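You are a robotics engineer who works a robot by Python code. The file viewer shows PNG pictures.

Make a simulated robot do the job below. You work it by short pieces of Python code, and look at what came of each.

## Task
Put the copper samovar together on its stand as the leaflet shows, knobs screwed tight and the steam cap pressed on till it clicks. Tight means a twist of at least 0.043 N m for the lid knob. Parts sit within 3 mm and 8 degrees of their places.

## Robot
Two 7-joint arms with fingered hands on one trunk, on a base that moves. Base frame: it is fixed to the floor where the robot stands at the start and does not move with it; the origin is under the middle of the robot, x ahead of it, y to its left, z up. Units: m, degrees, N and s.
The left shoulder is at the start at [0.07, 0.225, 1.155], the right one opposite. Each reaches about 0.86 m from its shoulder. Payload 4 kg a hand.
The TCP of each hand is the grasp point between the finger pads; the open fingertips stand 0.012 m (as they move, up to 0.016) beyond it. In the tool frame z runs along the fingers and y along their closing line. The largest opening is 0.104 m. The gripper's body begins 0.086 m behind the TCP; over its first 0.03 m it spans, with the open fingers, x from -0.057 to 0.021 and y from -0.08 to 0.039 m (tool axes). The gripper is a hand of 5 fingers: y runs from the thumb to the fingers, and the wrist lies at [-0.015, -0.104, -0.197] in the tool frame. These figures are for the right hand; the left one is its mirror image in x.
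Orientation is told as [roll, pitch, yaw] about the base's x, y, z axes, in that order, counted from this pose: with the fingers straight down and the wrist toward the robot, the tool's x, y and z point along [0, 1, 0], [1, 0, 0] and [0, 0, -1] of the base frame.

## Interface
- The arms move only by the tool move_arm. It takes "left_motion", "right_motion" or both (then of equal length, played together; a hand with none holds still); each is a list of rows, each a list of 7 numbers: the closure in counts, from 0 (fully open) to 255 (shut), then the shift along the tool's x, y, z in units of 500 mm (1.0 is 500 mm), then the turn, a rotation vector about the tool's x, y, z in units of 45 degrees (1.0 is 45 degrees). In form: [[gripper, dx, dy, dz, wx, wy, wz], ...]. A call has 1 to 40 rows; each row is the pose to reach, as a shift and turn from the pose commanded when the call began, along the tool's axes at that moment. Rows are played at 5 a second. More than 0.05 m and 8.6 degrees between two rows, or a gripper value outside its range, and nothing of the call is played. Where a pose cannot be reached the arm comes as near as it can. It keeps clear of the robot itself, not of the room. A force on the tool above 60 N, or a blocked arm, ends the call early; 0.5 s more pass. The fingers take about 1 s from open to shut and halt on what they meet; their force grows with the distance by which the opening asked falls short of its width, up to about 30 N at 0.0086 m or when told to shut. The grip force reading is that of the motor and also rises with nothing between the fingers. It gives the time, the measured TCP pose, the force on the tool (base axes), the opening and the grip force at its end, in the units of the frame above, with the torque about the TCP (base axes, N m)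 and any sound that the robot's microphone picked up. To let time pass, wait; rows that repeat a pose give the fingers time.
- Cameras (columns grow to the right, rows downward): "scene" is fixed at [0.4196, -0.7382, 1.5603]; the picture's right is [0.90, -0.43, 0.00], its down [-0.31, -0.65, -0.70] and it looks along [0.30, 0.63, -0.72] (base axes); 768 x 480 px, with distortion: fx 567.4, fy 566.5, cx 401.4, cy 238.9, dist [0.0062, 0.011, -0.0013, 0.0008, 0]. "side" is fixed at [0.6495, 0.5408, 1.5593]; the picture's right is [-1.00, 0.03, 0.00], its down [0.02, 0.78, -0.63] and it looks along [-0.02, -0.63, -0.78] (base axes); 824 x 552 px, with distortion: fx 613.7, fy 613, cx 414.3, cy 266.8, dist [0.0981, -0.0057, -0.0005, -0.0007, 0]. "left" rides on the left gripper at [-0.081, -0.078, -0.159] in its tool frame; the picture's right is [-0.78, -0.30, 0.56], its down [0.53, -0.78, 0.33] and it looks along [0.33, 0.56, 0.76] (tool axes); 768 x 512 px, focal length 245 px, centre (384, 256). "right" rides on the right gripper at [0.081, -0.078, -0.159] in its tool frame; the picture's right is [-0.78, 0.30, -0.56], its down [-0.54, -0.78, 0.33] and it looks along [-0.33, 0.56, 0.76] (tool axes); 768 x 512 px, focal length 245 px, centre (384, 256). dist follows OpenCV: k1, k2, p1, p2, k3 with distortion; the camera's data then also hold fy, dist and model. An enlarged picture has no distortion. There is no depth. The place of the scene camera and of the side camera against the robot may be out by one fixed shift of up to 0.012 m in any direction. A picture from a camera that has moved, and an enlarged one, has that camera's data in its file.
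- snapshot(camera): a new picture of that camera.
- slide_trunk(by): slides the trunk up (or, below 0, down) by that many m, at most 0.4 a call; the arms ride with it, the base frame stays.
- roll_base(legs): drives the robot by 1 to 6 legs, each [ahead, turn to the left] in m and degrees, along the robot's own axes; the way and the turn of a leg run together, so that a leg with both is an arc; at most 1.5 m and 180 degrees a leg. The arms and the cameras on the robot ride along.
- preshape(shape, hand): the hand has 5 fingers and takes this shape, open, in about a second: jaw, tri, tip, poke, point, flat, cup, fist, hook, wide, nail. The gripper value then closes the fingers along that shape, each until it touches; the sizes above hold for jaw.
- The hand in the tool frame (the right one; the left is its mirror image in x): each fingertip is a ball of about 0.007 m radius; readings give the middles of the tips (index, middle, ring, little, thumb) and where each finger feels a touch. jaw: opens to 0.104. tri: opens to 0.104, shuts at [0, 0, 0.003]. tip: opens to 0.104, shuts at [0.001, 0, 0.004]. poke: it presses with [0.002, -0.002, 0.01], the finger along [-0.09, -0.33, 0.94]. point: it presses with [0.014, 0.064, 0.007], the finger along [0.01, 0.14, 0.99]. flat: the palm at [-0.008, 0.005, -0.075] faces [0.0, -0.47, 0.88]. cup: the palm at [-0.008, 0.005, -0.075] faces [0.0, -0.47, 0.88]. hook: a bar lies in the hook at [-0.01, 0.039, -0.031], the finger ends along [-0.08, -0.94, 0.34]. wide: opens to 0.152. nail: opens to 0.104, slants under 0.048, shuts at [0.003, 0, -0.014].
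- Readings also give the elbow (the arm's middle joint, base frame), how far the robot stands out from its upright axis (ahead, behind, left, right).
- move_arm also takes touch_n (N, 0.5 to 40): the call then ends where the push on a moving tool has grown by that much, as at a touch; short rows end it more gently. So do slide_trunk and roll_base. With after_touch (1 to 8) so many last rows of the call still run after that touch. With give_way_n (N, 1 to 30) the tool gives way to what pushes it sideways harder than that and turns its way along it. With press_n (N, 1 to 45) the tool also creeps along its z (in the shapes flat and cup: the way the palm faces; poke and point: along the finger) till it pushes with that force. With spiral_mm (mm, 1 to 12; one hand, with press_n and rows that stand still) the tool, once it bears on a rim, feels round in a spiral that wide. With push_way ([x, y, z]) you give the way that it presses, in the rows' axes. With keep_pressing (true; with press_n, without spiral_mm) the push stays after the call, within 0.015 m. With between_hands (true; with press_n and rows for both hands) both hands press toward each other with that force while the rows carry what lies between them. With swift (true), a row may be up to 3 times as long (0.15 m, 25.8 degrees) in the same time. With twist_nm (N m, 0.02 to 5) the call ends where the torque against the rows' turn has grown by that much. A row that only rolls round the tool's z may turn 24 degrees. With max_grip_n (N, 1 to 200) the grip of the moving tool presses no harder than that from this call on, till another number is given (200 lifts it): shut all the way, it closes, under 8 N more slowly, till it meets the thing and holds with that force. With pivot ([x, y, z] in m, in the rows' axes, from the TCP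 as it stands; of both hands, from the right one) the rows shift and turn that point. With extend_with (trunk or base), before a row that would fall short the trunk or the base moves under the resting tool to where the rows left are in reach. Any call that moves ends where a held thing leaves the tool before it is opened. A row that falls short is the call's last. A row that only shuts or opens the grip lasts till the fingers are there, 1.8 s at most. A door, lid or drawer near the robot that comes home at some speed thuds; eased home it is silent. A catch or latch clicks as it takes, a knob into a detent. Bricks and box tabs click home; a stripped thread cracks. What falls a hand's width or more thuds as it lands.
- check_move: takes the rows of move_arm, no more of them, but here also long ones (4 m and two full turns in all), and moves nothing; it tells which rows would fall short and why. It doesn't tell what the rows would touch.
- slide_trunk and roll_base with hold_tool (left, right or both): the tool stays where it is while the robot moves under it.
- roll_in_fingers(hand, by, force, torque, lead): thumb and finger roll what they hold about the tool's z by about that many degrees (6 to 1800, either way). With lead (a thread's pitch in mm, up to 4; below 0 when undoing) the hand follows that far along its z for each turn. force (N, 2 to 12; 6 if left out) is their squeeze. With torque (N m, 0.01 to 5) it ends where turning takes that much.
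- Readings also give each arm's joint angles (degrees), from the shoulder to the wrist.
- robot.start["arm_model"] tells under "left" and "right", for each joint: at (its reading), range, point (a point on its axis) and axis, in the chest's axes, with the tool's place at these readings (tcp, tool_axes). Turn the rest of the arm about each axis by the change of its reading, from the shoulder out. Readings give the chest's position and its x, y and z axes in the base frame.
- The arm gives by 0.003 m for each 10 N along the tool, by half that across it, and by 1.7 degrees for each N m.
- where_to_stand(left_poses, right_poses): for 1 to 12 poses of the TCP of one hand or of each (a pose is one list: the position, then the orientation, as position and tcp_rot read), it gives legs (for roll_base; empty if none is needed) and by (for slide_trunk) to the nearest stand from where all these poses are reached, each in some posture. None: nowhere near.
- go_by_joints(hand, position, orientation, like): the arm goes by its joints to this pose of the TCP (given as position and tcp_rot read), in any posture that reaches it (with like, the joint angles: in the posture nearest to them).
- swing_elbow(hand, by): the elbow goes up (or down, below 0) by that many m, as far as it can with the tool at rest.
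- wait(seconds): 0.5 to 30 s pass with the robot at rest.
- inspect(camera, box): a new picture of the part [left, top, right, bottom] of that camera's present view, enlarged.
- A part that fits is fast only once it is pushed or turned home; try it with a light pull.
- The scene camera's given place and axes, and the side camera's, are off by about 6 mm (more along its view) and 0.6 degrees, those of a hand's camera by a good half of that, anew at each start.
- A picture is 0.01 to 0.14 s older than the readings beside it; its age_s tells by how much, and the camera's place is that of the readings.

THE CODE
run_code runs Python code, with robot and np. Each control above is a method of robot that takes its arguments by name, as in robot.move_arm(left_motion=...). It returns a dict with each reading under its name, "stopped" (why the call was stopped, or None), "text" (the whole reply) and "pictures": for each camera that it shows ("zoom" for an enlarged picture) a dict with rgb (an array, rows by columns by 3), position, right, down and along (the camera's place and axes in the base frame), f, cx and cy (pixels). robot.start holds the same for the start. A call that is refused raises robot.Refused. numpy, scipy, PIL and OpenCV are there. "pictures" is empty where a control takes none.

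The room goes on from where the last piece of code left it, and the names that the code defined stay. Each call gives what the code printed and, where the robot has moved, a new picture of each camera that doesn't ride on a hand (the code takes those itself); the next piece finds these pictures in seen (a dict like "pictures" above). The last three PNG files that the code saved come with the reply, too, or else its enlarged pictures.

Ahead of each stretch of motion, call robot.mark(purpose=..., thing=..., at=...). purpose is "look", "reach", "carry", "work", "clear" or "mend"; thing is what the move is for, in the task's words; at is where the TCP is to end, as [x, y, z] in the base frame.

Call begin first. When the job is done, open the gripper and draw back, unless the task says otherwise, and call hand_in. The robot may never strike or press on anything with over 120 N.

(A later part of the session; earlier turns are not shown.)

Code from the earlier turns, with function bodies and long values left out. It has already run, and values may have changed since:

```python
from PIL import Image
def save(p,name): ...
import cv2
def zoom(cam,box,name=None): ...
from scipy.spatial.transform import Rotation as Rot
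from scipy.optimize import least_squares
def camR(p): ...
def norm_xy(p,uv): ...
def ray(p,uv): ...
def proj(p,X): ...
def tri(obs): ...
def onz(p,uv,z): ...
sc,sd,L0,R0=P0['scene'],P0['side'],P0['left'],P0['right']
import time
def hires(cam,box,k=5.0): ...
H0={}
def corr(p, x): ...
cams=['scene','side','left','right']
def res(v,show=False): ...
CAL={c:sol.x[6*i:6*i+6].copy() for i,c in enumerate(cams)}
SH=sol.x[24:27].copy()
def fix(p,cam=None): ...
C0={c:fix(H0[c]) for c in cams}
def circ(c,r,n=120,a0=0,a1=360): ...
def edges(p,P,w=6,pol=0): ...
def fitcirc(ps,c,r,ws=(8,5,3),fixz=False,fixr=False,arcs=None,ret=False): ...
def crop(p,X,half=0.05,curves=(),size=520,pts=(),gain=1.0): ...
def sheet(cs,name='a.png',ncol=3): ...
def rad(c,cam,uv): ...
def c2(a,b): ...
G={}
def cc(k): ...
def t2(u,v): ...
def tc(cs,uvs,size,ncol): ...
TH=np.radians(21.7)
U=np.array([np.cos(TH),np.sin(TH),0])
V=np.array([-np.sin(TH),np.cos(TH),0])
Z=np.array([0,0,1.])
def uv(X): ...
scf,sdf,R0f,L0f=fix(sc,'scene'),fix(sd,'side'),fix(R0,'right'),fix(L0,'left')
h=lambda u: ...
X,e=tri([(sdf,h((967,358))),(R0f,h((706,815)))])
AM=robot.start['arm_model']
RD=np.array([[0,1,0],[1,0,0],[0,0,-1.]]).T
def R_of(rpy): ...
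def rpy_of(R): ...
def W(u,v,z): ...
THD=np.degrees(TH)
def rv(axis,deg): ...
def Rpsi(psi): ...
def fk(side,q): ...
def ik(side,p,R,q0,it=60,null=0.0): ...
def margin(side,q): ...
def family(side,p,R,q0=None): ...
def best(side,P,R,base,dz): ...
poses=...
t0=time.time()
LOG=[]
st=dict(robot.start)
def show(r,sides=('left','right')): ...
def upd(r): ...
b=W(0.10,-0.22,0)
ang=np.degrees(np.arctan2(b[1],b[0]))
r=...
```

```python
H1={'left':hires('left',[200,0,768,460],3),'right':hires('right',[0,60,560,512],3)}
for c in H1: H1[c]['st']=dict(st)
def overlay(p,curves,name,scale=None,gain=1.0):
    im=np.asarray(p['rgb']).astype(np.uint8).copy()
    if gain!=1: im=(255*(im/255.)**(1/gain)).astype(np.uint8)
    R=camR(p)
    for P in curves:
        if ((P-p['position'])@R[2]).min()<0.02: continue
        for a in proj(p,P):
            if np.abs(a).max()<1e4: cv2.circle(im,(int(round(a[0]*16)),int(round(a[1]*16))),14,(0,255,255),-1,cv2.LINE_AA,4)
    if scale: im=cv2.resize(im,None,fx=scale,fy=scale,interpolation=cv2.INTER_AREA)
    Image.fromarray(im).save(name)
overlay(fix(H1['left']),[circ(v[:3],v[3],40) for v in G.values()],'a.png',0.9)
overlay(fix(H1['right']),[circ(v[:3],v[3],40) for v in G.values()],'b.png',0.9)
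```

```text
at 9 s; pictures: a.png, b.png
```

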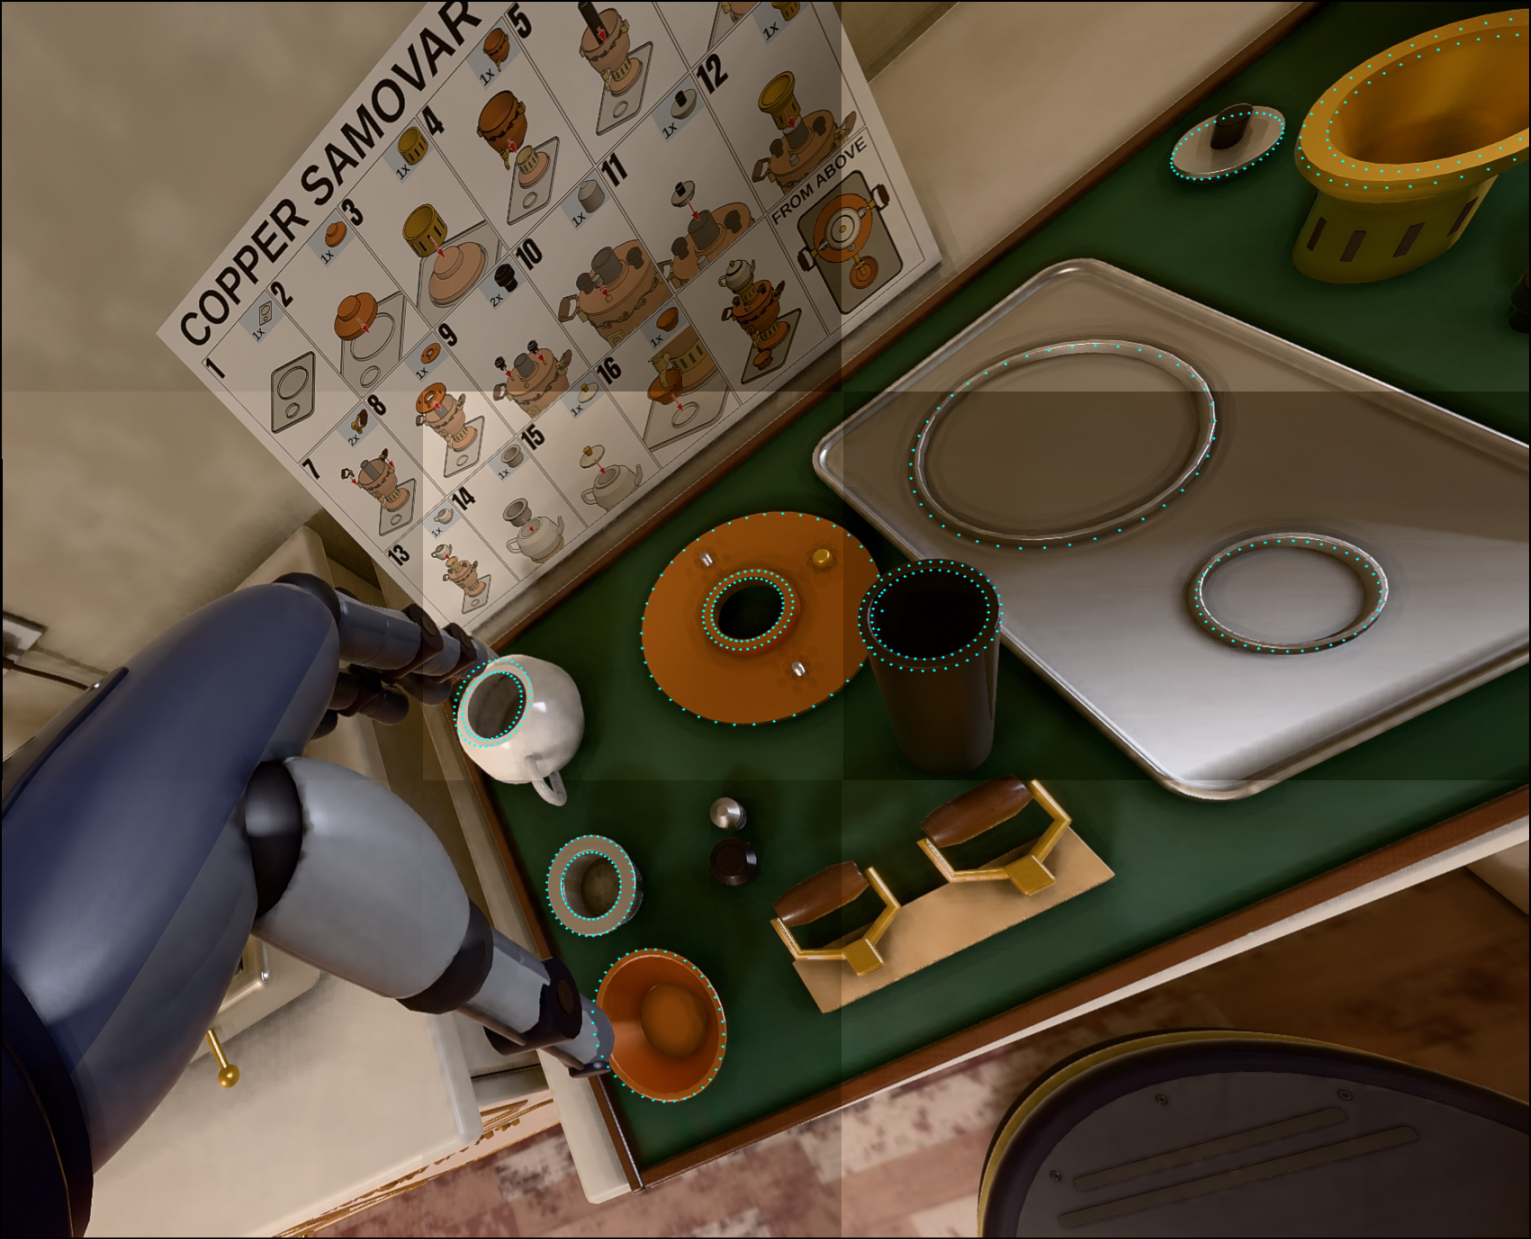

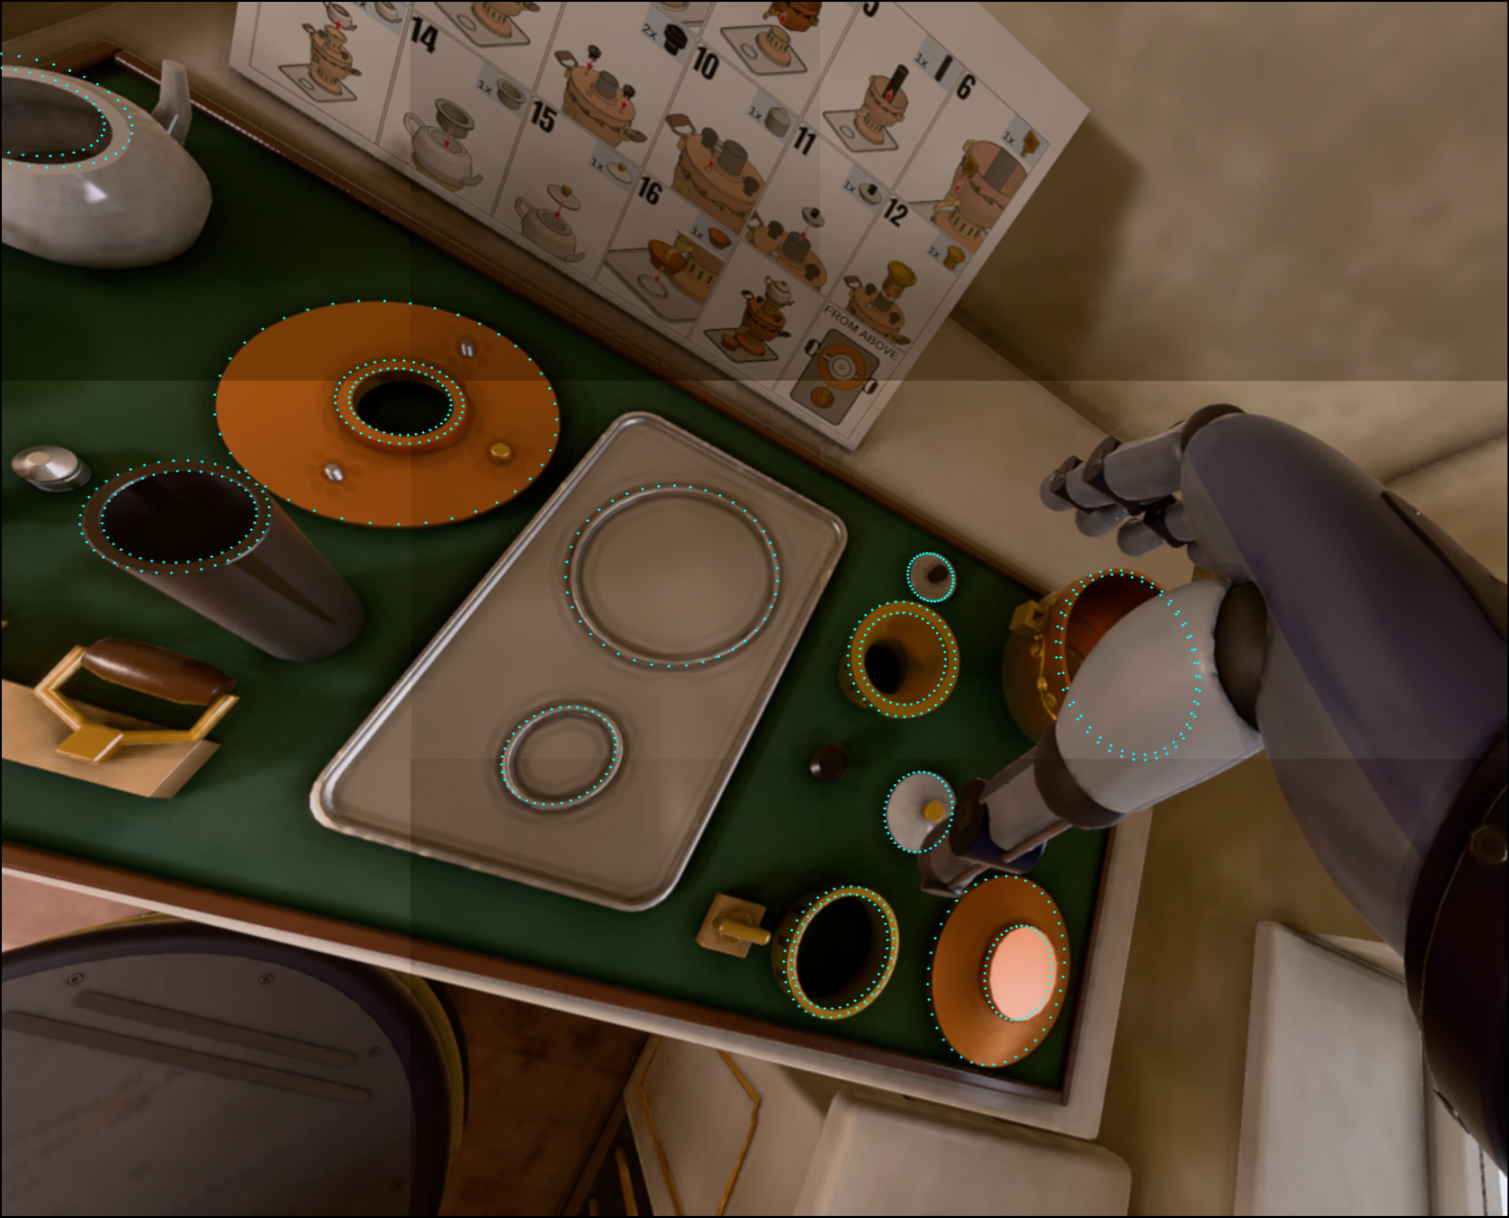

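```python
CMD={s:[np.array(st[s+'_position']),R_of(st[s+'_tcp_rot'])] for s in('left','right')}
GR={'left':0.,'right':0.}
def meas(s): return np.array(st[s+'_position']),R_of(st[s+'_tcp_rot'])
def gof(w,full=0.104): return float(np.clip(255*(1-w/full),0,255))
def dense(side,wps,blend=0.04):
    p0,R0_=CMD[side];Q=[np.r_[p0,0,0,0,GR[side]]];R=R0_;g=GR[side]
    for w in wps:
        R=R if w[1] is None else w[1]; g=g if (len(w)<3 or w[2] is None) else w[2]
        Q.append(np.r_[w[0],Rot.from_matrix(R0_.T@R).as_rotvec(),g])
    Q=np.array(Q);out=[Q[0]]
    L=lambda a,b:max(np.linalg.norm(a[:3]-b[:3]),0.25*np.linalg.norm(a[3:6]-b[3:6]),1e-6)
    bl=blend if np.ndim(blend) else [blend]*len(Q)
    for i in range(1,len(Q)):
        if i<len(Q)-1:
            la,lb=L(Q[i-1],Q[i]),L(Q[i],Q[i+1]);b=bl[i-1]
            A=Q[i]+(Q[i-1]-Q[i])*min(b/la,0.5 if i>1 else 0.8);B=Q[i]+(Q[i+1]-Q[i])*min(b/lb,0.5 if i<len(Q)-2 else 0.8)
            s=out[-1]
            for t in np.linspace(0,1,30)[1:]: out.append(s+(A-s)*t)
            for t in np.linspace(0,1,20)[1:]: out.append((1-t)**2*A+2*t*(1-t)*Q[i]+t*t*B)
        else:
            s=out[-1]
            for t in np.linspace(0,1,30)[1:]: out.append(s+(Q[i]-s)*t)
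    return np.array(out)
def plan(side,wps,v=0.036,w=7.5,blend=0.04,ramp=3,n=None,rin=None):
    D=dense(side,wps,blend);d=np.diff(D,axis=0)
    c=np.maximum(np.linalg.norm(d[:,:3],axis=1)/v,np.degrees(np.linalg.norm(d[:,3:6],axis=1))/w)+1e-7
    s=np.r_[0,np.cumsum(c)];rin=ramp if rin is None else rin
    def prof(N):
        i=np.arange(1,N+1);return np.minimum(1,np.minimum(i/(rin+1),(N+1-i)/(ramp+1)))
    N=n or 1
    while n is None and prof(N).sum()<s[-1]-1e-4: N+=1
    t=np.cumsum(prof(N));t=t/t[-1]*s[-1]
    return np.array([np.interp(t,s,D[:,k]) for k in range(7)]).T
def torows(side,Pn):
    p0,R0_=CMD[side]
    return [[float(np.clip(q[6],0,255))]+[float(x) for x in R0_.T@(q[:3]-p0)/0.5]+[float(x) for x in np.degrees(q[3:6])/45] for q in Pn]
def hold(Pn,k=1,g=None):
    q=Pn[-1].copy()
    if g is not None:q[6]=g
    return np.vstack([Pn]+[q]*k)
def here(side): return np.r_[CMD[side][0],0,0,0,GR[side]][None]
def play(left=None,right=None,free=True,verbose=True,**kw):
    pl={s:p for s,p in(('left',left),('right',right)) if p is not None}
    N=max(len(p) for p in pl.values())
    pl={s:(hold(p,N-len(p)) if len(p)<N else p) for s,p in pl.items()}
    r=upd(robot.move_arm(**{s+'_motion':torows(s,p) for s,p in pl.items()},**kw))
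    for s,p in pl.items():
        tp,tR=p[-1][:3].copy(),CMD[s][1]@Rot.from_rotvec(p[-1][3:6]).as_matrix();GR[s]=float(p[-1][6])
        mp_,mR=meas(s);dr=Rot.from_matrix(mR@tR.T).as_rotvec()
        if verbose: print(s,'meas-target mm(uvz)',(uv(mp_-tp)*1000).round(1),'deg',np.degrees(uv(dr)).round(2))
        if r['stopped'] or 'press_n' in kw or 'give_way_n' in kw or np.linalg.norm(mp_-tp)>0.006: CMD[s]=[mp_,mR]
        elif free: CMD[s]=[tp+0.35*(mp_-tp),Rot.from_rotvec(0.35*dr).as_matrix()@tR]
        else: CMD[s]=[tp,tR]
    if verbose:
        show(r,list(pl))
        keys=('t:','left_','right_','trunk travel','robot x','stands out','chest')
        ex=[l for l in r['text'].split('\n') if not l.startswith(keys)]
        if ex: print('  >>',ex)
    return r
def chk(left=None,right=None):
    pl={s:p for s,p in(('left',left),('right',right)) if p is not None}
    N=max(len(p) for p in pl.values())
    pl={s:(hold(p,N-len(p)) if len(p)<N else p) for s,p in pl.items()}
    r=robot.check_move(**{s+'_motion':torows(s,p) for s,p in pl.items()});print('check',N,'rows:',r['text']);return r
foot=G['foot_top'][:3]
Pn=plan('right',[(foot+[0,0,0.13],Rpsi(0),gof(0.08)),(foot+[0,0,0.035],None)],blend=0.08)
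chk(right=Pn)
r=upd(robot.preshape(shape='tri',hand='right'));print(r['right_fingertips'],r['right_opening'])
r=play(right=Pn);print(r['right_fingertips'])
def handpic(cam,box=None,k=3):
    if box is None:
        p=dict(robot.snapshot(camera=cam)['pictures'][cam]);p['cam']=cam
    else: p=hires(cam,box,k)
    p['st']=dict(st);return p
p=handpic('right',[190,130,574,386],2);VR=[H0['right'],H1['right'],p]
overlay(fix(p),[circ(v[:3],v[3],60) for v in G.values()],'a.png')
```

```text
check 13 rows: every row is in reach
right fingertips at the last pose, as now bent (base frame): [[0.78, -0.402, 0.872], [0.788, -0.417, 0.871], [0.794, -0.433, 0.875], [0.798, -0.447, 0.894], [0.674, -0.45, 0.873]]
[[0.0092, 0.0585, 0.0025], [-0.01, 0.059, 0.0039], [-0.0248, -0.0069, -0.051], [-0.0377, -0.0093, -0.0549], [0.0, -0.0589, 0.0018]] 0.1021
right meas-target mm(uvz) [-0.4  1.2  1.6] deg [0.  0.2 0. ]
t 14.0 stopped: None
  right uv [ 0.5181 -0.6681  0.875 ] rot [0.0, 0.2, 21.7] F [0.0, -0.3, -0.5] T [-0.06, -0.02, -0.01] open 0.0823 gf 0.1 q [35.1, 82.8, -74.3, 106.4, 33.4, -25.8, 55.5] elb [ 0.18 -0.77  1.26]
  >> ["right joints allow a turn about the tool's z of: [150.0, 0.0]"]
[[0.0087, 0.0474, 0.0038], [-0.0087, 0.0471, 0.0044], [-0.0251, -0.008, -0.0544], [-0.0373, -0.0085, -0.061], [-0.0001, -0.0479, 0.0023]]
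at 14 s; pictures: scene, side, a.png
```

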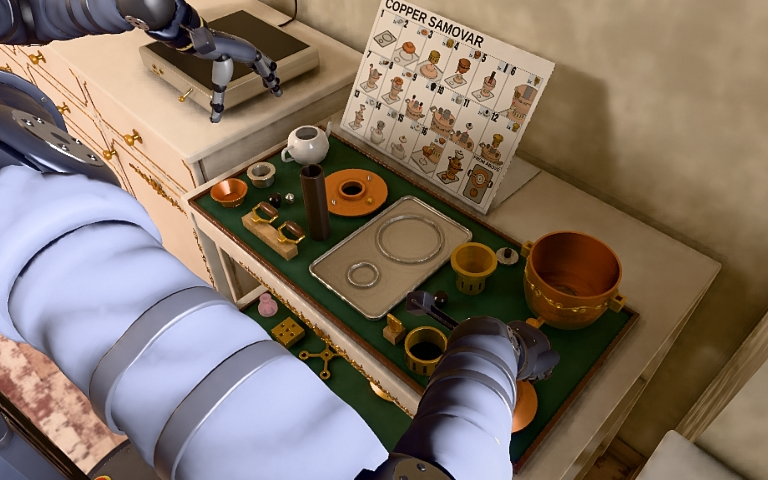

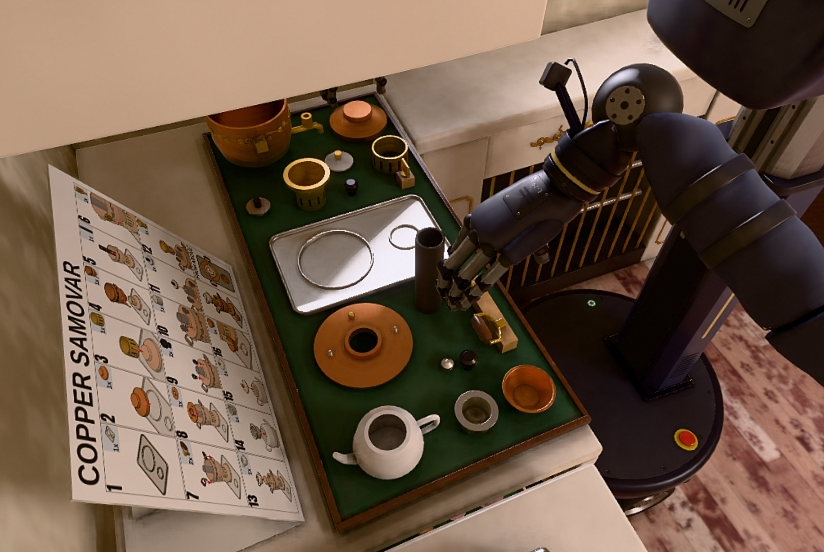

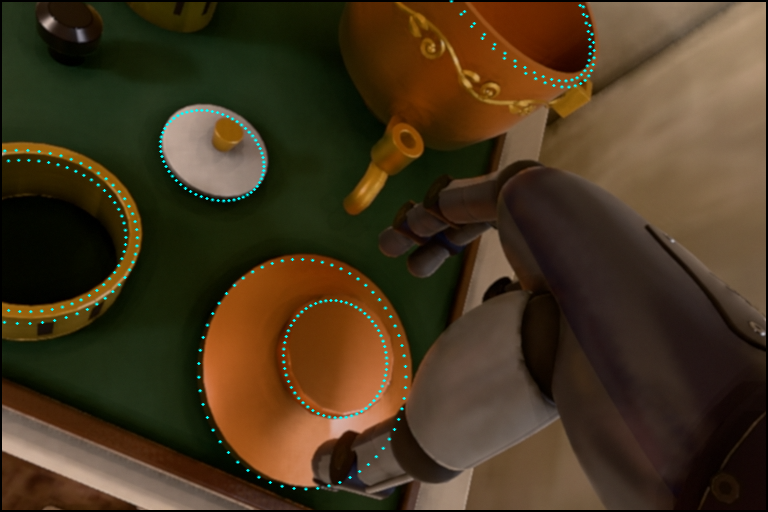

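```python
STATIC=['foot_top','foot_rim','neck_o','neck_i','crown_o','crown_i','lid_o','lid_hole','lid_col','chim_o','chim_i','str_o','str_i','bowl_o','tplid_o','damp_o','body_o','body_i']
def visible(p,P):
    R=camR(p)
    if ((P-p['position'])@R[2]).min()<0.03: return False
    u=proj(p,P);Hh,Ww=p['rgb'].shape[:2]
    return ((u[:,0]>0)&(u[:,0]<Ww)&(u[:,1]>0)&(u[:,1]<Hh)).mean()>0.2
def localize(p,keys,ws=(8,5,3,2),prior=(0.003,0.4),curves=None):
    Ps=[circ(G[k][:3],G[k][3],100) for k in keys]+(curves or []);Ps=[P for P in Ps if visible(p,P)]
    x=np.zeros(6)
    for w in ws:
        q=corr(p,x);E=[edges(q,P,w) for P in Ps]
        def f(x):
            q=corr(p,x)
            return np.r_[np.concatenate([(((proj(q,P)-e)*n).sum(1))[ok] for P,(e,n,ok) in zip(Ps,E)]),x[:3]/prior[0],x[3:]/np.radians(prior[1])]
        x=least_squares(f,x,loss='cauchy',f_scale=0.7,x_scale=0.001).x
    q=corr(p,x);rr=f(x)[:-6]
    return q,x,((np.abs(rr)<1).mean(),len(rr))
VL=[H0['left'],H1['left']]
LOC={'left':[],'right':[]}
for s,VV in(('right',VR),('left',VL)):
    for p in VV:
        pf=fix(p);q,x,ql=localize(pf,STATIC);LOC[s].append((p,q))
        print(s,'dpos uvz mm',(uv(q['position']-pf['position'])*1000).round(1),'drot',np.degrees(x[3:]).round(2),ql)
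def tips(s,r=None):
    r=r or st;p_,R=np.array(r[s+'_position']),R_of(r[s+'_tcp_rot']);return p_+np.array(r[s+'_fingertips'])@R.T
def ball(p,X,r=0.007,n=30):
    d=X-p['position'];d/=np.linalg.norm(d);a=np.cross(d,[0.3,0.2,1]);a/=np.linalg.norm(a);b=np.cross(d,a);t=np.linspace(0,2*np.pi,n)
    return X+r*(np.cos(t)[:,None]*a+np.sin(t)[:,None]*b)
pz=fix(handpic('right',[330,220,480,400],4))
zs_=fix(hires('side',[300,70,420,150],6))
T=tips('right')
sheet([crop(pz,T[0],0.03,[ball(pz,t) for t in T],gain=1.8),crop(pz,T[4],0.03,[ball(pz,t) for t in T],gain=1.8),crop(zs_,(T[0]+T[4])/2,0.07,[ball(zs_,t) for t in T],gain=1.8)])
```

```text
right dpos uvz mm [-1.3 -0.8 -0.8] drot [ 0.15 -0.12  0.22] (np.float64(0.8193504736129905), 1478)
right dpos uvz mm [-0.1 -1.2 -2.1] drot [ 0.07 -0.26  0.27] (np.float64(0.8479657387580299), 1401)
right dpos uvz mm [-2.1  0.3 -5.3] drot [0.13 0.25 0.34] (np.float64(0.9141104294478528), 489)
left dpos uvz mm [-1.9 -0.8  0.2] drot [ 0.03 -0.17  0.09] (np.float64(0.7886728655959425), 1183)
left dpos uvz mm [-0.5 -1.5 -0.4] drot [-0.06 -0.28  0.28] (np.float64(0.804496578690127), 1023)
at 14 s; pictures: a.png
```

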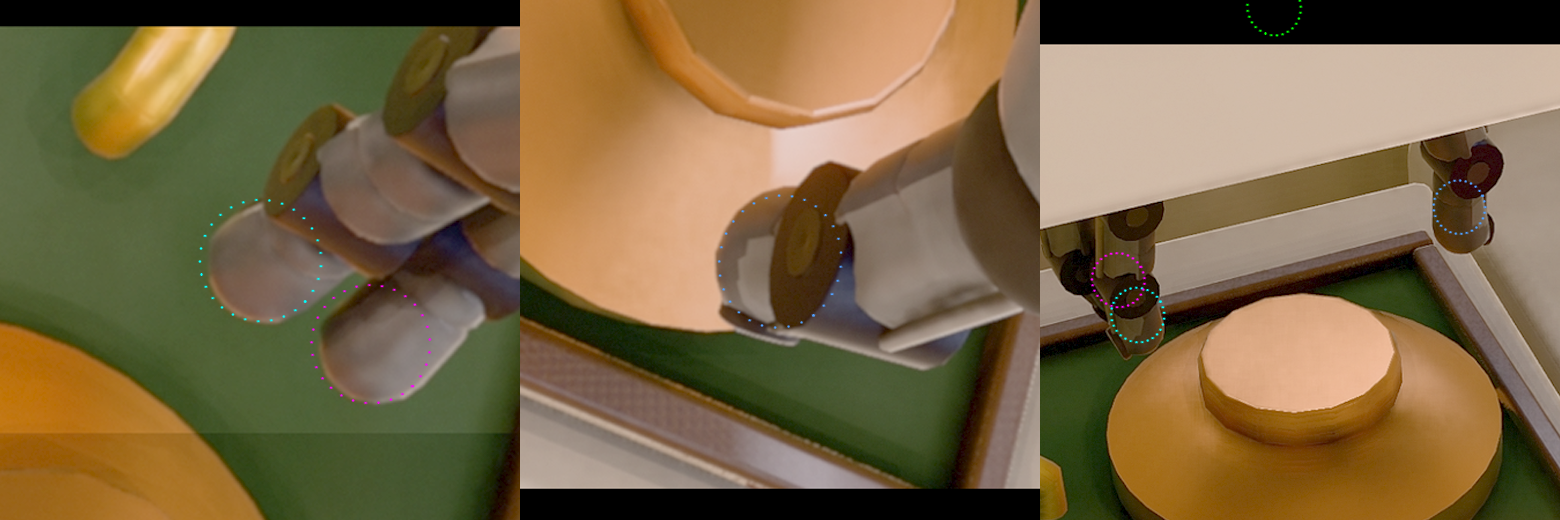

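```python
from scipy.sparse import lil_matrix
OBS=[]   # dict(raw=picture without rgb, cam, circles={key:(ang,e,n)}, pts=[(X or key, uv)])
def bare(p): return {k:v for k,v in p.items() if k not in('rgb','st')}
def addview(p,q,keys,w=2.5,sig=None):
    d={}
    for k in keys:
        P=circ(G[k][:3],G[k][3],60)
        if not visible(q,P): continue
        e,n,ok=edges(q,P,w);dd=np.abs(((proj(q,P)-e)*n).sum(1));ok&=dd<1.3
        if ok.sum()>=15 and ok.sum()>0.35*((proj(q,P)>0).all(1)).sum(): d[k]=(np.radians(np.arange(60)*6)[ok],e[ok],n[ok])
    OBS.append(dict(raw=bare(p),cam=p['cam'],circ=d,fixed=[],sig=sig));return OBS[-1]
for c in('scene','side'):
    q,x,ql=localize(C0[c],STATIC,ws=(4,3,2));o=addview(H0[c],q,STATIC);print(c,ql,list(o['circ']))
for s in('right','left'):
    for p,q in LOC[s]: o=addview(p,q,STATIC);print(s,list(o['circ']))
def unc(cropview,full,u):
    n=norm_xy(cropview,u)[0];return n
cA,cB,cC=crop(pz,T[0],0.03),crop(pz,T[4],0.03),crop(zs_,(T[0]+T[4])/2,0.07)
# fingertip anchors: (tip index in tool frame, normalised image point, observing view index, hand view index)
ANCH=[]
ft=np.array(st['right_fingertips']);Tn=tips('right')
ANCH+=[(Tn[0],norm_xy(cA,(265,263))[0],4,4,0.0006),(Tn[1],norm_xy(cA,(376,345))[0],4,4,0.0006),(Tn[4],norm_xy(cB,(776-520,258))[0],4,4,0.0008),
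       (Tn[0],norm_xy(cC,(1137-1040,330))[0],1,4,0.0008),(Tn[4],norm_xy(cC,(1461-1040,224))[0],1,4,0.0008)]
cs=[];r0=robot.start
for s,c in(('right','scene'),('left','side')):
    Tq=tips(s,r0)
    for i in(0,4): cs.append(crop(C0[c],Tq[i],0.03,[ball(C0[c],t) for t in Tq],gain=1.5,size=400))
for s in('left','right'):
    Tq=tips(s,r0)
    for i in(0,4): cs.append(crop(C0[s],Tq[i],0.03,[ball(C0[s],t) for t in Tq],gain=1.5,size=400))
sheet(cs,'a.png',4);CS=cs
```

```text
scene (np.float64(0.8724870763928777), 1741) ['foot_top', 'foot_rim', 'neck_o', 'neck_i', 'crown_o', 'crown_i', 'lid_o', 'lid_hole', 'lid_col', 'chim_o', 'chim_i', 'str_o', 'str_i', 'bowl_o', 'tplid_o', 'damp_o', 'body_o', 'body_i']
side (np.float64(0.8310610551274452), 1687) ['foot_top', 'foot_rim', 'neck_o', 'neck_i', 'crown_o', 'crown_i', 'lid_o', 'lid_hole', 'lid_col', 'chim_o', 'chim_i', 'str_o', 'str_i', 'bowl_o', 'tplid_o', 'damp_o', 'body_o', 'body_i']
right ['foot_top', 'foot_rim', 'neck_o', 'neck_i', 'crown_o', 'crown_i', 'lid_o', 'lid_hole', 'lid_col', 'chim_o', 'chim_i', 'str_o', 'tplid_o', 'damp_o', 'body_o', 'body_i']
right ['foot_top', 'foot_rim', 'neck_o', 'neck_i', 'crown_o', 'crown_i', 'lid_o', 'lid_hole', 'lid_col', 'chim_o', 'chim_i', 'tplid_o', 'damp_o', 'body_o', 'body_i']
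right ['foot_top', 'foot_rim', 'neck_o', 'neck_i', 'tplid_o', 'body_o', 'body_i']
left ['neck_o', 'crown_o', 'crown_i', 'lid_o', 'lid_hole', 'lid_col', 'chim_o', 'chim_i', 'str_o', 'str_i', 'bowl_o', 'tplid_o', 'damp_o']
left ['crown_o', 'crown_i', 'lid_o', 'lid_hole', 'lid_col', 'chim_o', 'chim_i', 'str_o', 'str_i', 'bowl_o', 'damp_o']
at 14 s; pictures: a.png
```

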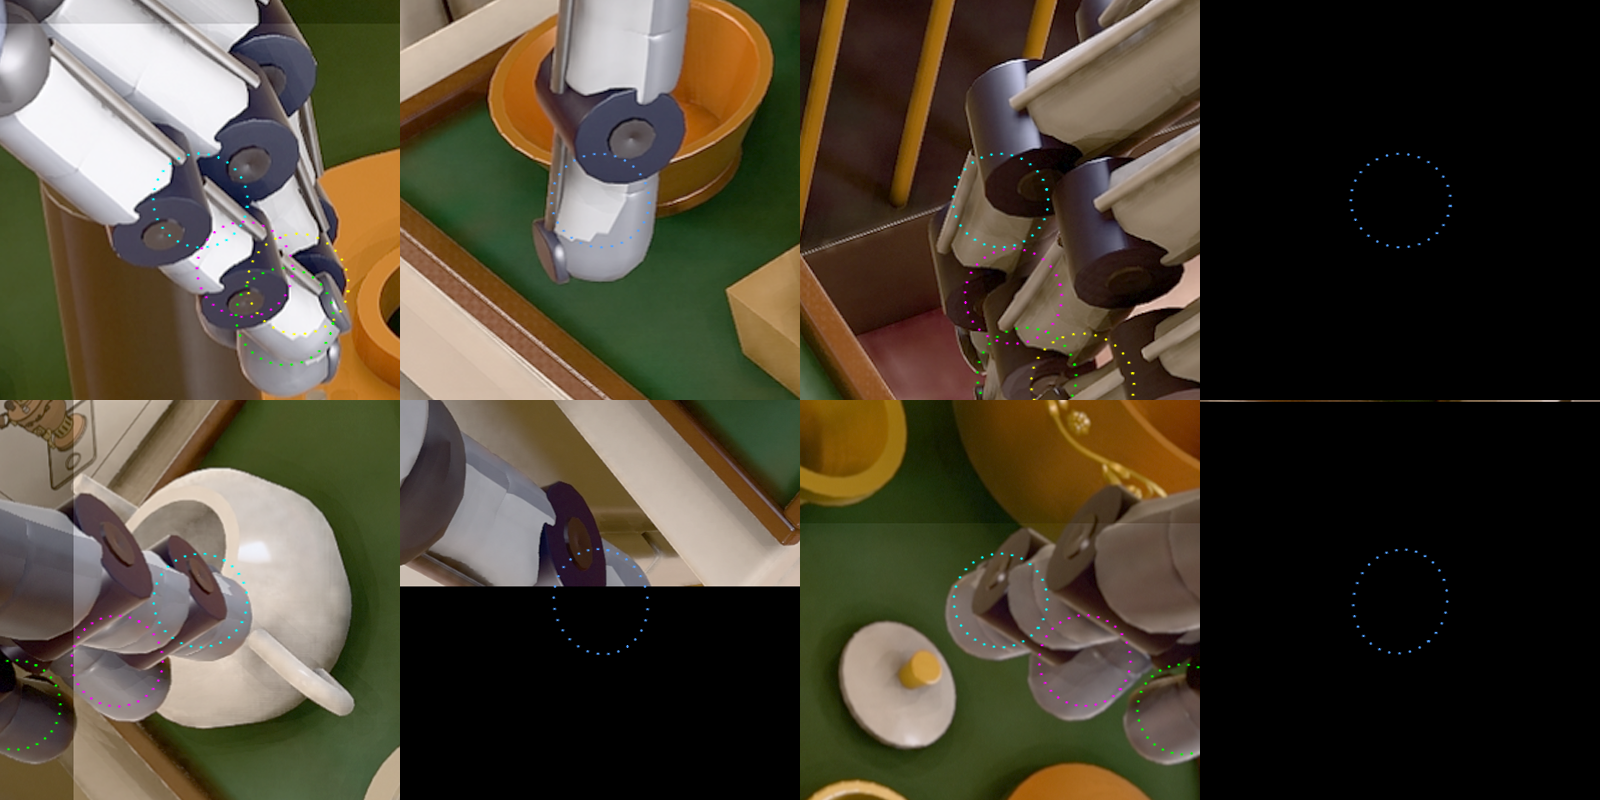

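```python
TR0,TL0=tips('right',r0),tips('left',r0)
ANCH+=[(TR0[4],norm_xy(CS[1],(202,230))[0],0,2,0.0008),(TL0[0],norm_xy(CS[4],(203,212))[0],5,5,0.0008),(TL0[1],norm_xy(CS[4],(122,272))[0],5,5,0.0008),
       (TR0[0],norm_xy(CS[6],(193,212))[0],2,2,0.0008),(TR0[1],norm_xy(CS[6],(279,271))[0],2,2,0.0008)]
def runBA():
    global SH
    keys=sorted({k for o in OBS for k in o['circ']});hv=[i for i,o in enumerate(OBS) if o['cam'] in('left','right')]
    n0=27;n1=n0+6*len(hv)
    def views(v):
        out=[]
        for i,o in enumerate(OBS):
            j=cams.index(o['cam']);q=corr(o['raw'],v[6*j:6*j+6])
            if j<2:q['position']=q['position']+v[24:27]
            else:
                nz=v[n0+6*hv.index(i):][:6];q=corr(q,np.r_[0,0,0,nz[3:]]);q['position']=q['position']+nz[:3]
            out.append(q)
        return out
    def f(v,sh=False):
        Vs=views(v);g=v[n1:].reshape(-1,4);r=[]
        for o,q in zip(OBS,Vs):
            R=camR(q)
            for k,(a,e,n) in o['circ'].items():
                c=g[keys.index(k)];P=np.c_[c[0]+c[3]*np.cos(a),c[1]+c[3]*np.sin(a),np.full(len(a),c[2])]
                cc_=(P-q['position'])@R.T;u=q['f']*cc_[:,:2]/cc_[:,2:]+[q['cx'],q['cy']]
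                r.append(((u-e)*n).sum(1)/1.5)
        for X,nn,vi,hi,sg in ANCH:
            X=X+v[n0+6*hv.index(hi):][:3];q=Vs[vi];c=camR(q)@(X-q['position']);e=(c[:2]-nn*c[2]);r.append(e/sg)
            if sh: print('anchor',vi,(e*1000).round(1))
        for i in range(4):
            k=1 if i<2 else .55
            r.append(v[6*i:6*i+3]/(np.array([0.004,0.004,0.006])*k));r.append(v[6*i+3:6*i+6]/np.radians(0.4*k))
        r.append(v[24:27]/0.006)
        nz=v[n0:n1].reshape(-1,6);r.append((nz[:,:3]/0.0007).ravel());r.append((nz[:,3:]/np.radians(0.08)).ravel())
        return np.concatenate(r)
    v0=np.r_[np.concatenate([CAL[c] for c in cams]),SH,np.zeros(6*len(hv)),np.concatenate([G[k] for k in keys])]
    s=least_squares(f,v0,loss='soft_l1',x_scale=0.001,max_nfev=25);v=s.x;f(v,True)
    print('cost',s.cost);print(v[:24].reshape(4,6)*[1e3,1e3,1e3,57.3,57.3,57.3],v[24:27]);print(v[n0:n1].reshape(-1,6)*[1e3,1e3,1e3,57.3,57.3,57.3])
    old=np.array([G[k][:3] for k in keys]);new=v[n1:].reshape(-1,4)
    for i,c in enumerate(cams):CAL[c]=v[6*i:6*i+6].copy()
    SH=v[24:27].copy()
    A=np.linalg.lstsq(np.c_[old[:,:2],np.ones(len(old))],new[:,:3]-old,rcond=None)[0]
    for k in G:
        if k in keys:G[k]=new[keys.index(k)].copy()
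        else:G[k][:3]+=np.r_[G[k][:2],1]@A
    print('shift mean',(new[:,:3]-old).mean(0),'\n',A)
    return views(v)
t0=time.time();Vs=runBA();print(time.time()-t0)
C0={c:fix(H0[c]) for c in cams}
for k,v in G.items(): print(k,uv(v[:3]),v[3].round(4))
```

```text
anchor 4 [-0.6  0.3]
anchor 4 [-0.8  0.4]
anchor 4 [0.9 0.3]
anchor 1 [0.7 0.1]
anchor 1 [ 0.1 -0.3]
anchor 0 [ 0.7 -0.3]
anchor 5 [0.2 0.1]
anchor 5 [-0. -0.]
anchor 2 [ 1.1 -0.7]
anchor 2 [ 0.7 -0.7]
cost 174.3058206144177
[[ 0.9923 -3.7207  6.2184 -0.1939  0.4487 -0.162 ]
 [ 1.4376 -1.9467 -0.8827  0.0522  0.1242 -0.1591]
 [ 0.3708 -2.1842  1.458   0.0949  0.1325  0.0967]
 [ 0.4228  1.2092 -4.0494  0.1521 -0.1175  0.0533]] [0.0021 0.004  0.0062]
[[ 0.2412 -0.8002  0.8748  0.0779  0.0031 -0.0088]
 [ 0.0337  0.3258 -0.2431 -0.0198 -0.054  -0.0165]
 [-0.4772  0.1541 -0.5743 -0.0208  0.0298  0.0345]
 [-0.0398 -0.3374  0.2692  0.0635  0.0325 -0.0709]
 [ 0.1482  0.3882 -0.1894 -0.0435 -0.0154  0.1104]]
shift mean [-0.0003  0.0001  0.0052] 
 [[-0.0034  0.0014  0.0005]
 [-0.001  -0.005  -0.0019]
 [ 0.002  -0.0015  0.0045]]
18.5435848236084
bigring [ 0.6713 -0.3586  0.8125] 0.0615
smallring [ 0.5499 -0.3587  0.8154] 0.0257
foot_top [ 0.519  -0.668   0.8441] 0.0263
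foot_rim [ 0.519 -0.668  0.82 ] 0.055
neck_o [ 0.5027 -0.5434  0.8441] 0.0325
neck_i [ 0.5027 -0.5435  0.8442] 0.0283
crown_o [ 0.666  -0.5035  0.8717] 0.038
crown_i [ 0.666  -0.5035  0.8717] 0.0303
lid_o [ 0.6852 -0.1908  0.8185] 0.0701
lid_hole [ 0.6853 -0.1907  0.8265] 0.0207
lid_col [ 0.6852 -0.1907  0.8264] 0.026
chim_o [ 0.5692 -0.2246  0.9574] 0.0199
chim_i [ 0.5694 -0.2249  0.9572] 0.0163
str_o [ 0.5893 -0.0286  0.8362] 0.028
str_i [ 0.5889 -0.0291  0.8349] 0.0189
bowl_o [ 0.5115 -0.03    0.8355] 0.0349
tplid_o [ 0.5911 -0.5737  0.8169] 0.026
damp_o [ 0.7538 -0.5162  0.8186] 0.0201
pot_i [ 0.7095 -0.0319  0.8702] 0.0229
pot_o [ 0.7105 -0.0331  0.8715] 0.0296
body_o [ 0.7198 -0.6455  0.9277] 0.0679
body_i [ 0.7197 -0.6455  0.9278] 0.0642
at 14 s; pictures: none, as the robot has not moved
```

```python
ZM=0.809
foot=G['foot_top'][:3].copy()
robot.mark(purpose='reach',thing='foot',at=[float(x) for x in foot])
Pn=plan('right',[(foot+[0,0,0.0005],Rpsi(0),gof(0.068))],v=0.012,ramp=1)
Pn=hold(Pn,1,gof(0.045));Pn=hold(Pn,2)
r=play(right=Pn,max_grip_n=22,free=False);print(r['right_fingertips'])
pz=fix(handpic('right',[290,200,482,370],3));zs_=fix(hires('side',[300,70,420,150],6))
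T=tips('right')
sheet([crop(pz,foot,0.07,[ball(pz,t) for t in T]+[cc('foot_top')],gain=1.8,size=640),crop(zs_,foot,0.07,[ball(zs_,t) for t in T]+[cc('foot_top')],gain=1.8,size=640)])
```

```text
right meas-target mm(uvz) [1.5 1.2 2.1] deg [-0.1  0.1 -0.1]
t 16.9 stopped: None
  right uv [ 0.5206 -0.6667  0.8467] rot [-0.1, 0.1, 21.6] F [-0.4, -0.8, 1.4] T [0.0, 0.02, -0.05] open 0.0471 gf 6.8 q [32.3, 79.3, -74.2, 102.4, 28.3, -24.1, 59.0] elb [ 0.19 -0.77  1.24]
  >> ["right joints allow a turn about the tool's z of: [150.0, 0.0]"]
[[0.0091, 0.0295, 0.0048], [-0.009, 0.03, 0.0041], [-0.0246, -0.0065, -0.0628], [-0.0357, -0.0085, -0.0683], [0.0017, -0.0343, 0.0028]]
at 17 s; pictures: scene, side, a.png
```

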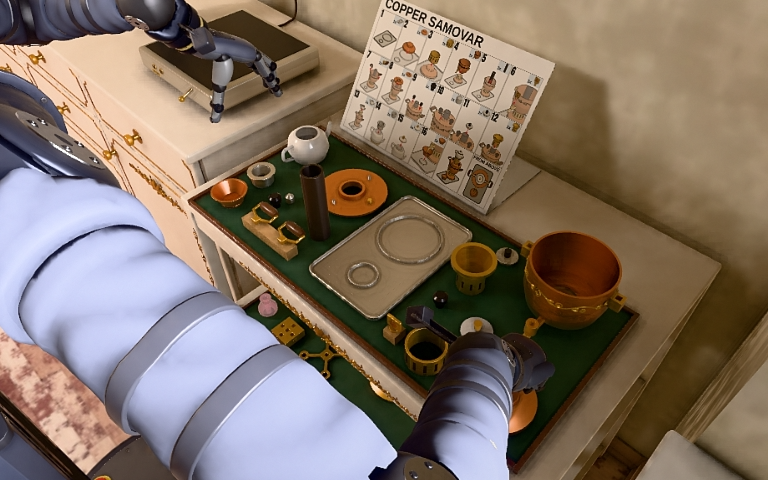

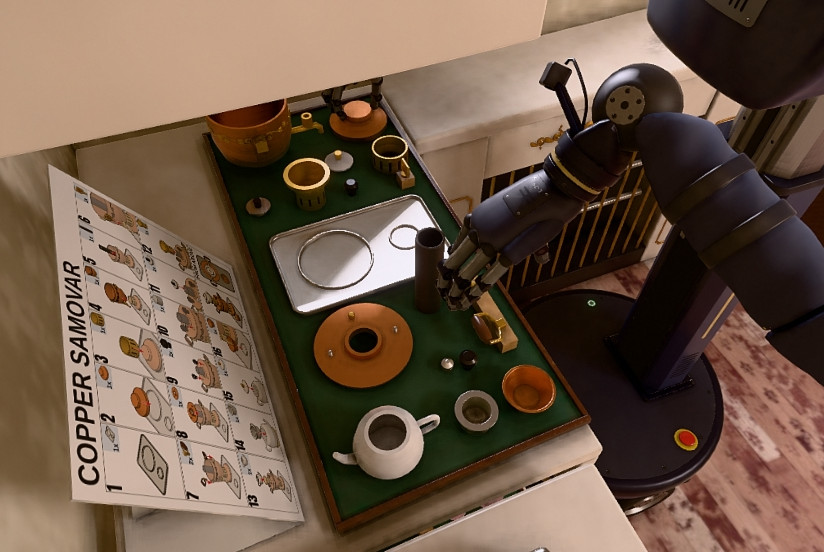

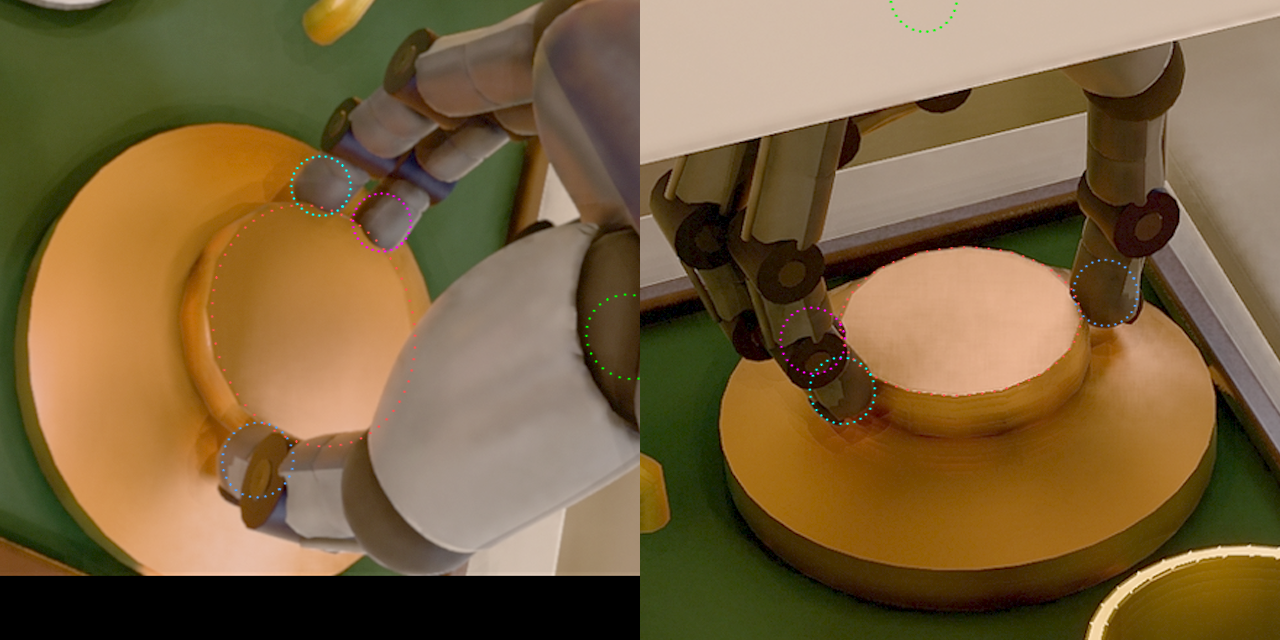

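```python
robot.mark(purpose='mend',thing='foot',at=[float(foot[0]),float(foot[1]),0.843])
CMD['right']=list(meas('right'))
Pn=hold(here('right'),0);Pn[0,6]=gof(0.06)
q=Pn[-1].copy();q[:3]=[foot[0],foot[1],0.8428]
Pn=np.vstack([Pn,q]);Pn=hold(Pn,1,gof(0.035));Pn=hold(Pn,2)
r=play(right=Pn,max_grip_n=22,free=False);print(r['right_fingertips'])
pz=fix(handpic('right',[290,200,482,370],3));zs_=fix(hires('side',[300,70,420,150],6))
T=tips('right');print(T[[0,1,4]])
sheet([crop(pz,foot,0.07,[ball(pz,t) for t in T]+[cc('foot_top')],gain=1.8,size=640),crop(zs_,foot,0.07,[ball(zs_,t) for t in T]+[cc('foot_top')],gain=1.8,size=640)])
```

```text
right meas-target mm(uvz) [-0.9 -0.1  1. ] deg [ 0.1 -0.4  0.1]
t 19.1 stopped: None
  right uv [ 0.5181 -0.668   0.8438] rot [0.0, -0.3, 21.7] F [0.6, 0.4, 3.4] T [0.03, -0.15, 0.04] open 0.0517 gf 5.3 q [31.5, 79.2, -73.9, 102.0, 26.7, -23.3, 60.2] elb [ 0.19 -0.77  1.23]
  >> ["right joints allow a turn about the tool's z of: [160.0, -10.0]"]
[[0.0093, 0.031, 0.004], [-0.0085, 0.0358, 0.004], [-0.0253, -0.0064, -0.0594], [-0.0363, -0.007, -0.0649], [0.0017, -0.0343, 0.0028]]
[[ 0.7538 -0.409   0.84  ]
 [ 0.7648 -0.4238  0.84  ]
 [ 0.6959 -0.4402  0.8408]]
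at 19 s; pictures: scene, side, a.png
```

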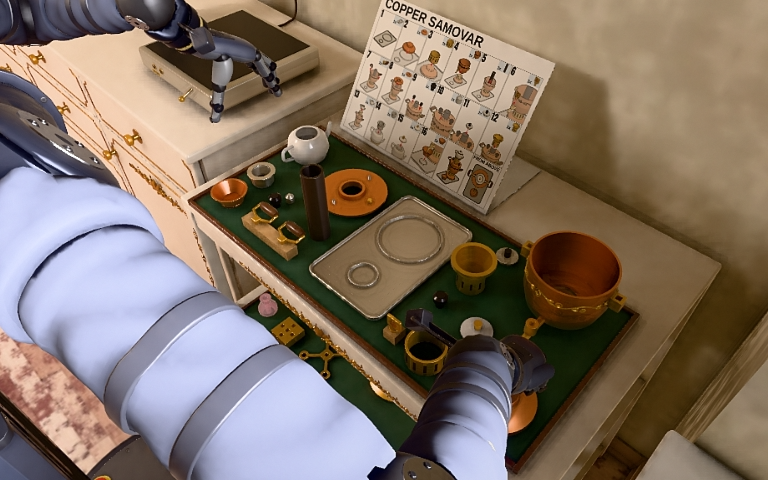

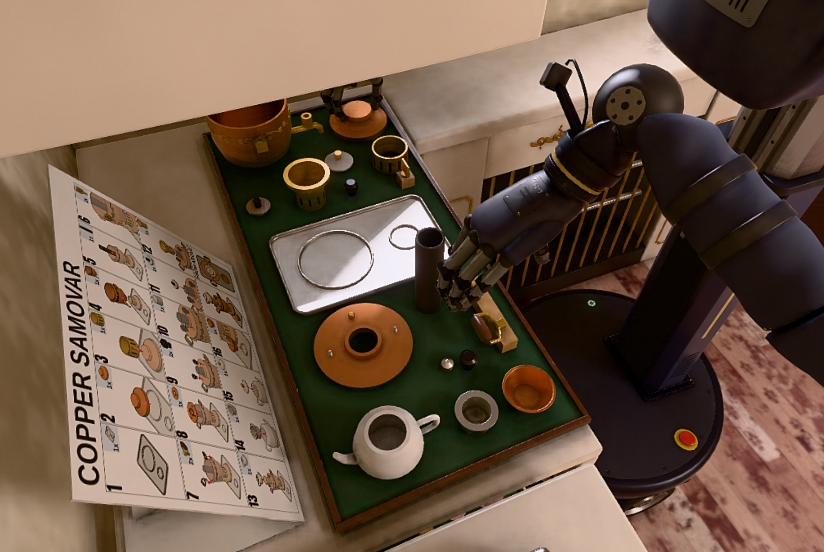

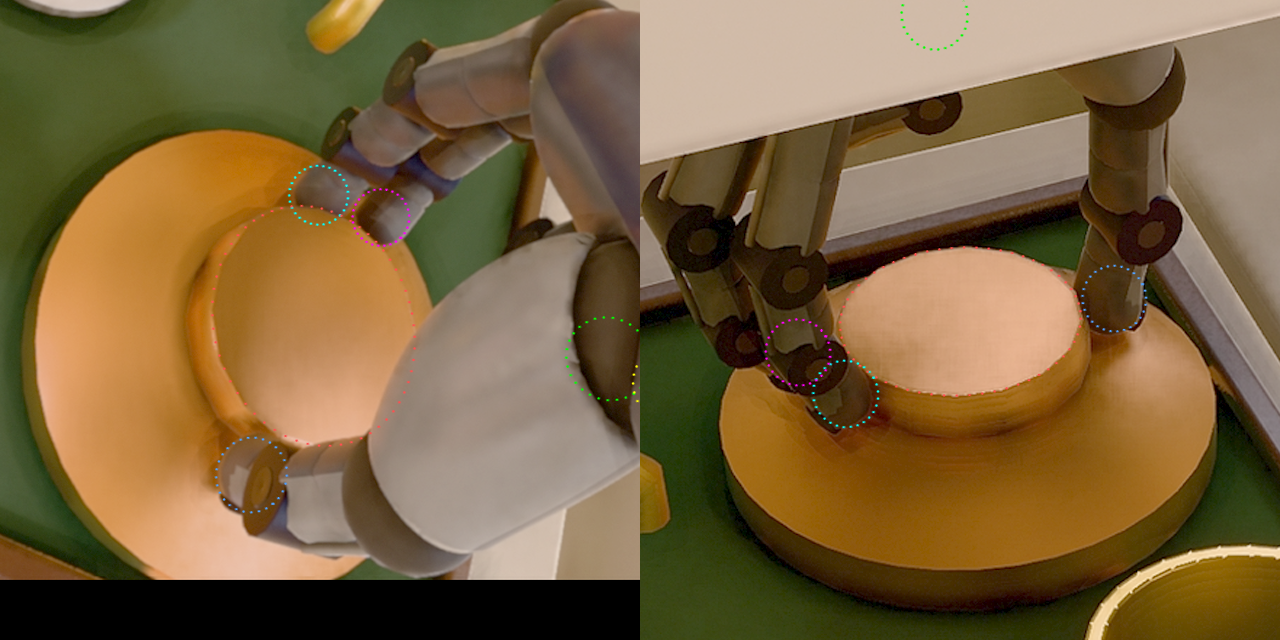

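```python
for l in LOG[-2:]: print('\n'.join(x for x in l['text'].split('\n') if not x.startswith('left')));print('--')
```

```text
t: 16.9
right_position: [0.7302, -0.427, 0.8467]
right_tcp_rot: [-0.1, 0.1, 21.6]
right_force: [-0.4, -0.8, 1.4]
right_mean force: [-0.58, -0.93, 0.67]
right_torque: [0.0, 0.02, -0.05]
right_opening: 0.0471
right_gripper_force: 6.8
right_shape: tri
right_fingertips: [[0.0091, 0.0295, 0.0048], [-0.009, 0.03, 0.0041], [-0.0246, -0.0065, -0.0628], [-0.0357, -0.0085, -0.0683], [0.0017, -0.0343, 0.0028]]
right_touch: [[0.0072, 0.0253, 0.0036], [-0.0078, 0.026, 0.0041], -, -, [-0.0014, -0.0292, 0.0043]]
right_joint angles: [32.3, 79.3, -74.2, 102.4, 28.3, -24.1, 59.0]
right_elbow: [0.4594, -0.6453, 1.2401]
right joints allow a turn about the tool's z of: [150.0, 0.0]
trunk travel left (down, up): [-0.797, 0.143]
robot x, y, heading: [0.1726, -0.1672, 18.6]
stands out: [0.523, 0.27, 0.527, 0.611]
chest position: [0.1738, -0.167, 1.302]
chest axes: [[0.9468, 0.3217, 0.0], [-0.3217, 0.9468, 0.0002], [0.0001, -0.0002, 1.0]]
--
t: 19.1
right_position: [0.7284, -0.4291, 0.8438]
right_tcp_rot: [0.0, -0.3, 21.7]
right_force: [0.6, 0.4, 3.4]
right_mean force: [0.81, 1.05, 3.07]
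right_torque: [0.03, -0.15, 0.04]
right_opening: 0.0517
right_gripper_force: 5.3
right_shape: tri
right_fingertips: [[0.0093, 0.031, 0.004], [-0.0085, 0.0358, 0.004], [-0.0253, -0.0064, -0.0594], [-0.0363, -0.007, -0.0649], [0.0017, -0.0343, 0.0028]]
right_touch: [[0.0087, 0.0261, 0.0032], [-0.0078, 0.0343, 0.0117], -, -, [0.0002, -0.0281, 0.0031]]
right_joint angles: [31.5, 79.2, -73.9, 102.0, 26.7, -23.3, 60.2]
right_elbow: [0.4616, -0.6482, 1.2336]
right joints allow a turn about the tool's z of: [160.0, -10.0]
trunk travel left (down, up): [-0.797, 0.143]
robot x, y, heading: [0.1726, -0.1672, 18.6]
stands out: [0.523, 0.27, 0.528, 0.61]
chest position: [0.1754, -0.1666, 1.3019]
chest axes: [[0.9468, 0.3218, 0.0], [-0.3218, 0.9468, -0.0002], [-0.0001, 0.0002, 1.0]]
--
at 19 s; pictures: none, as the robot has not moved
```

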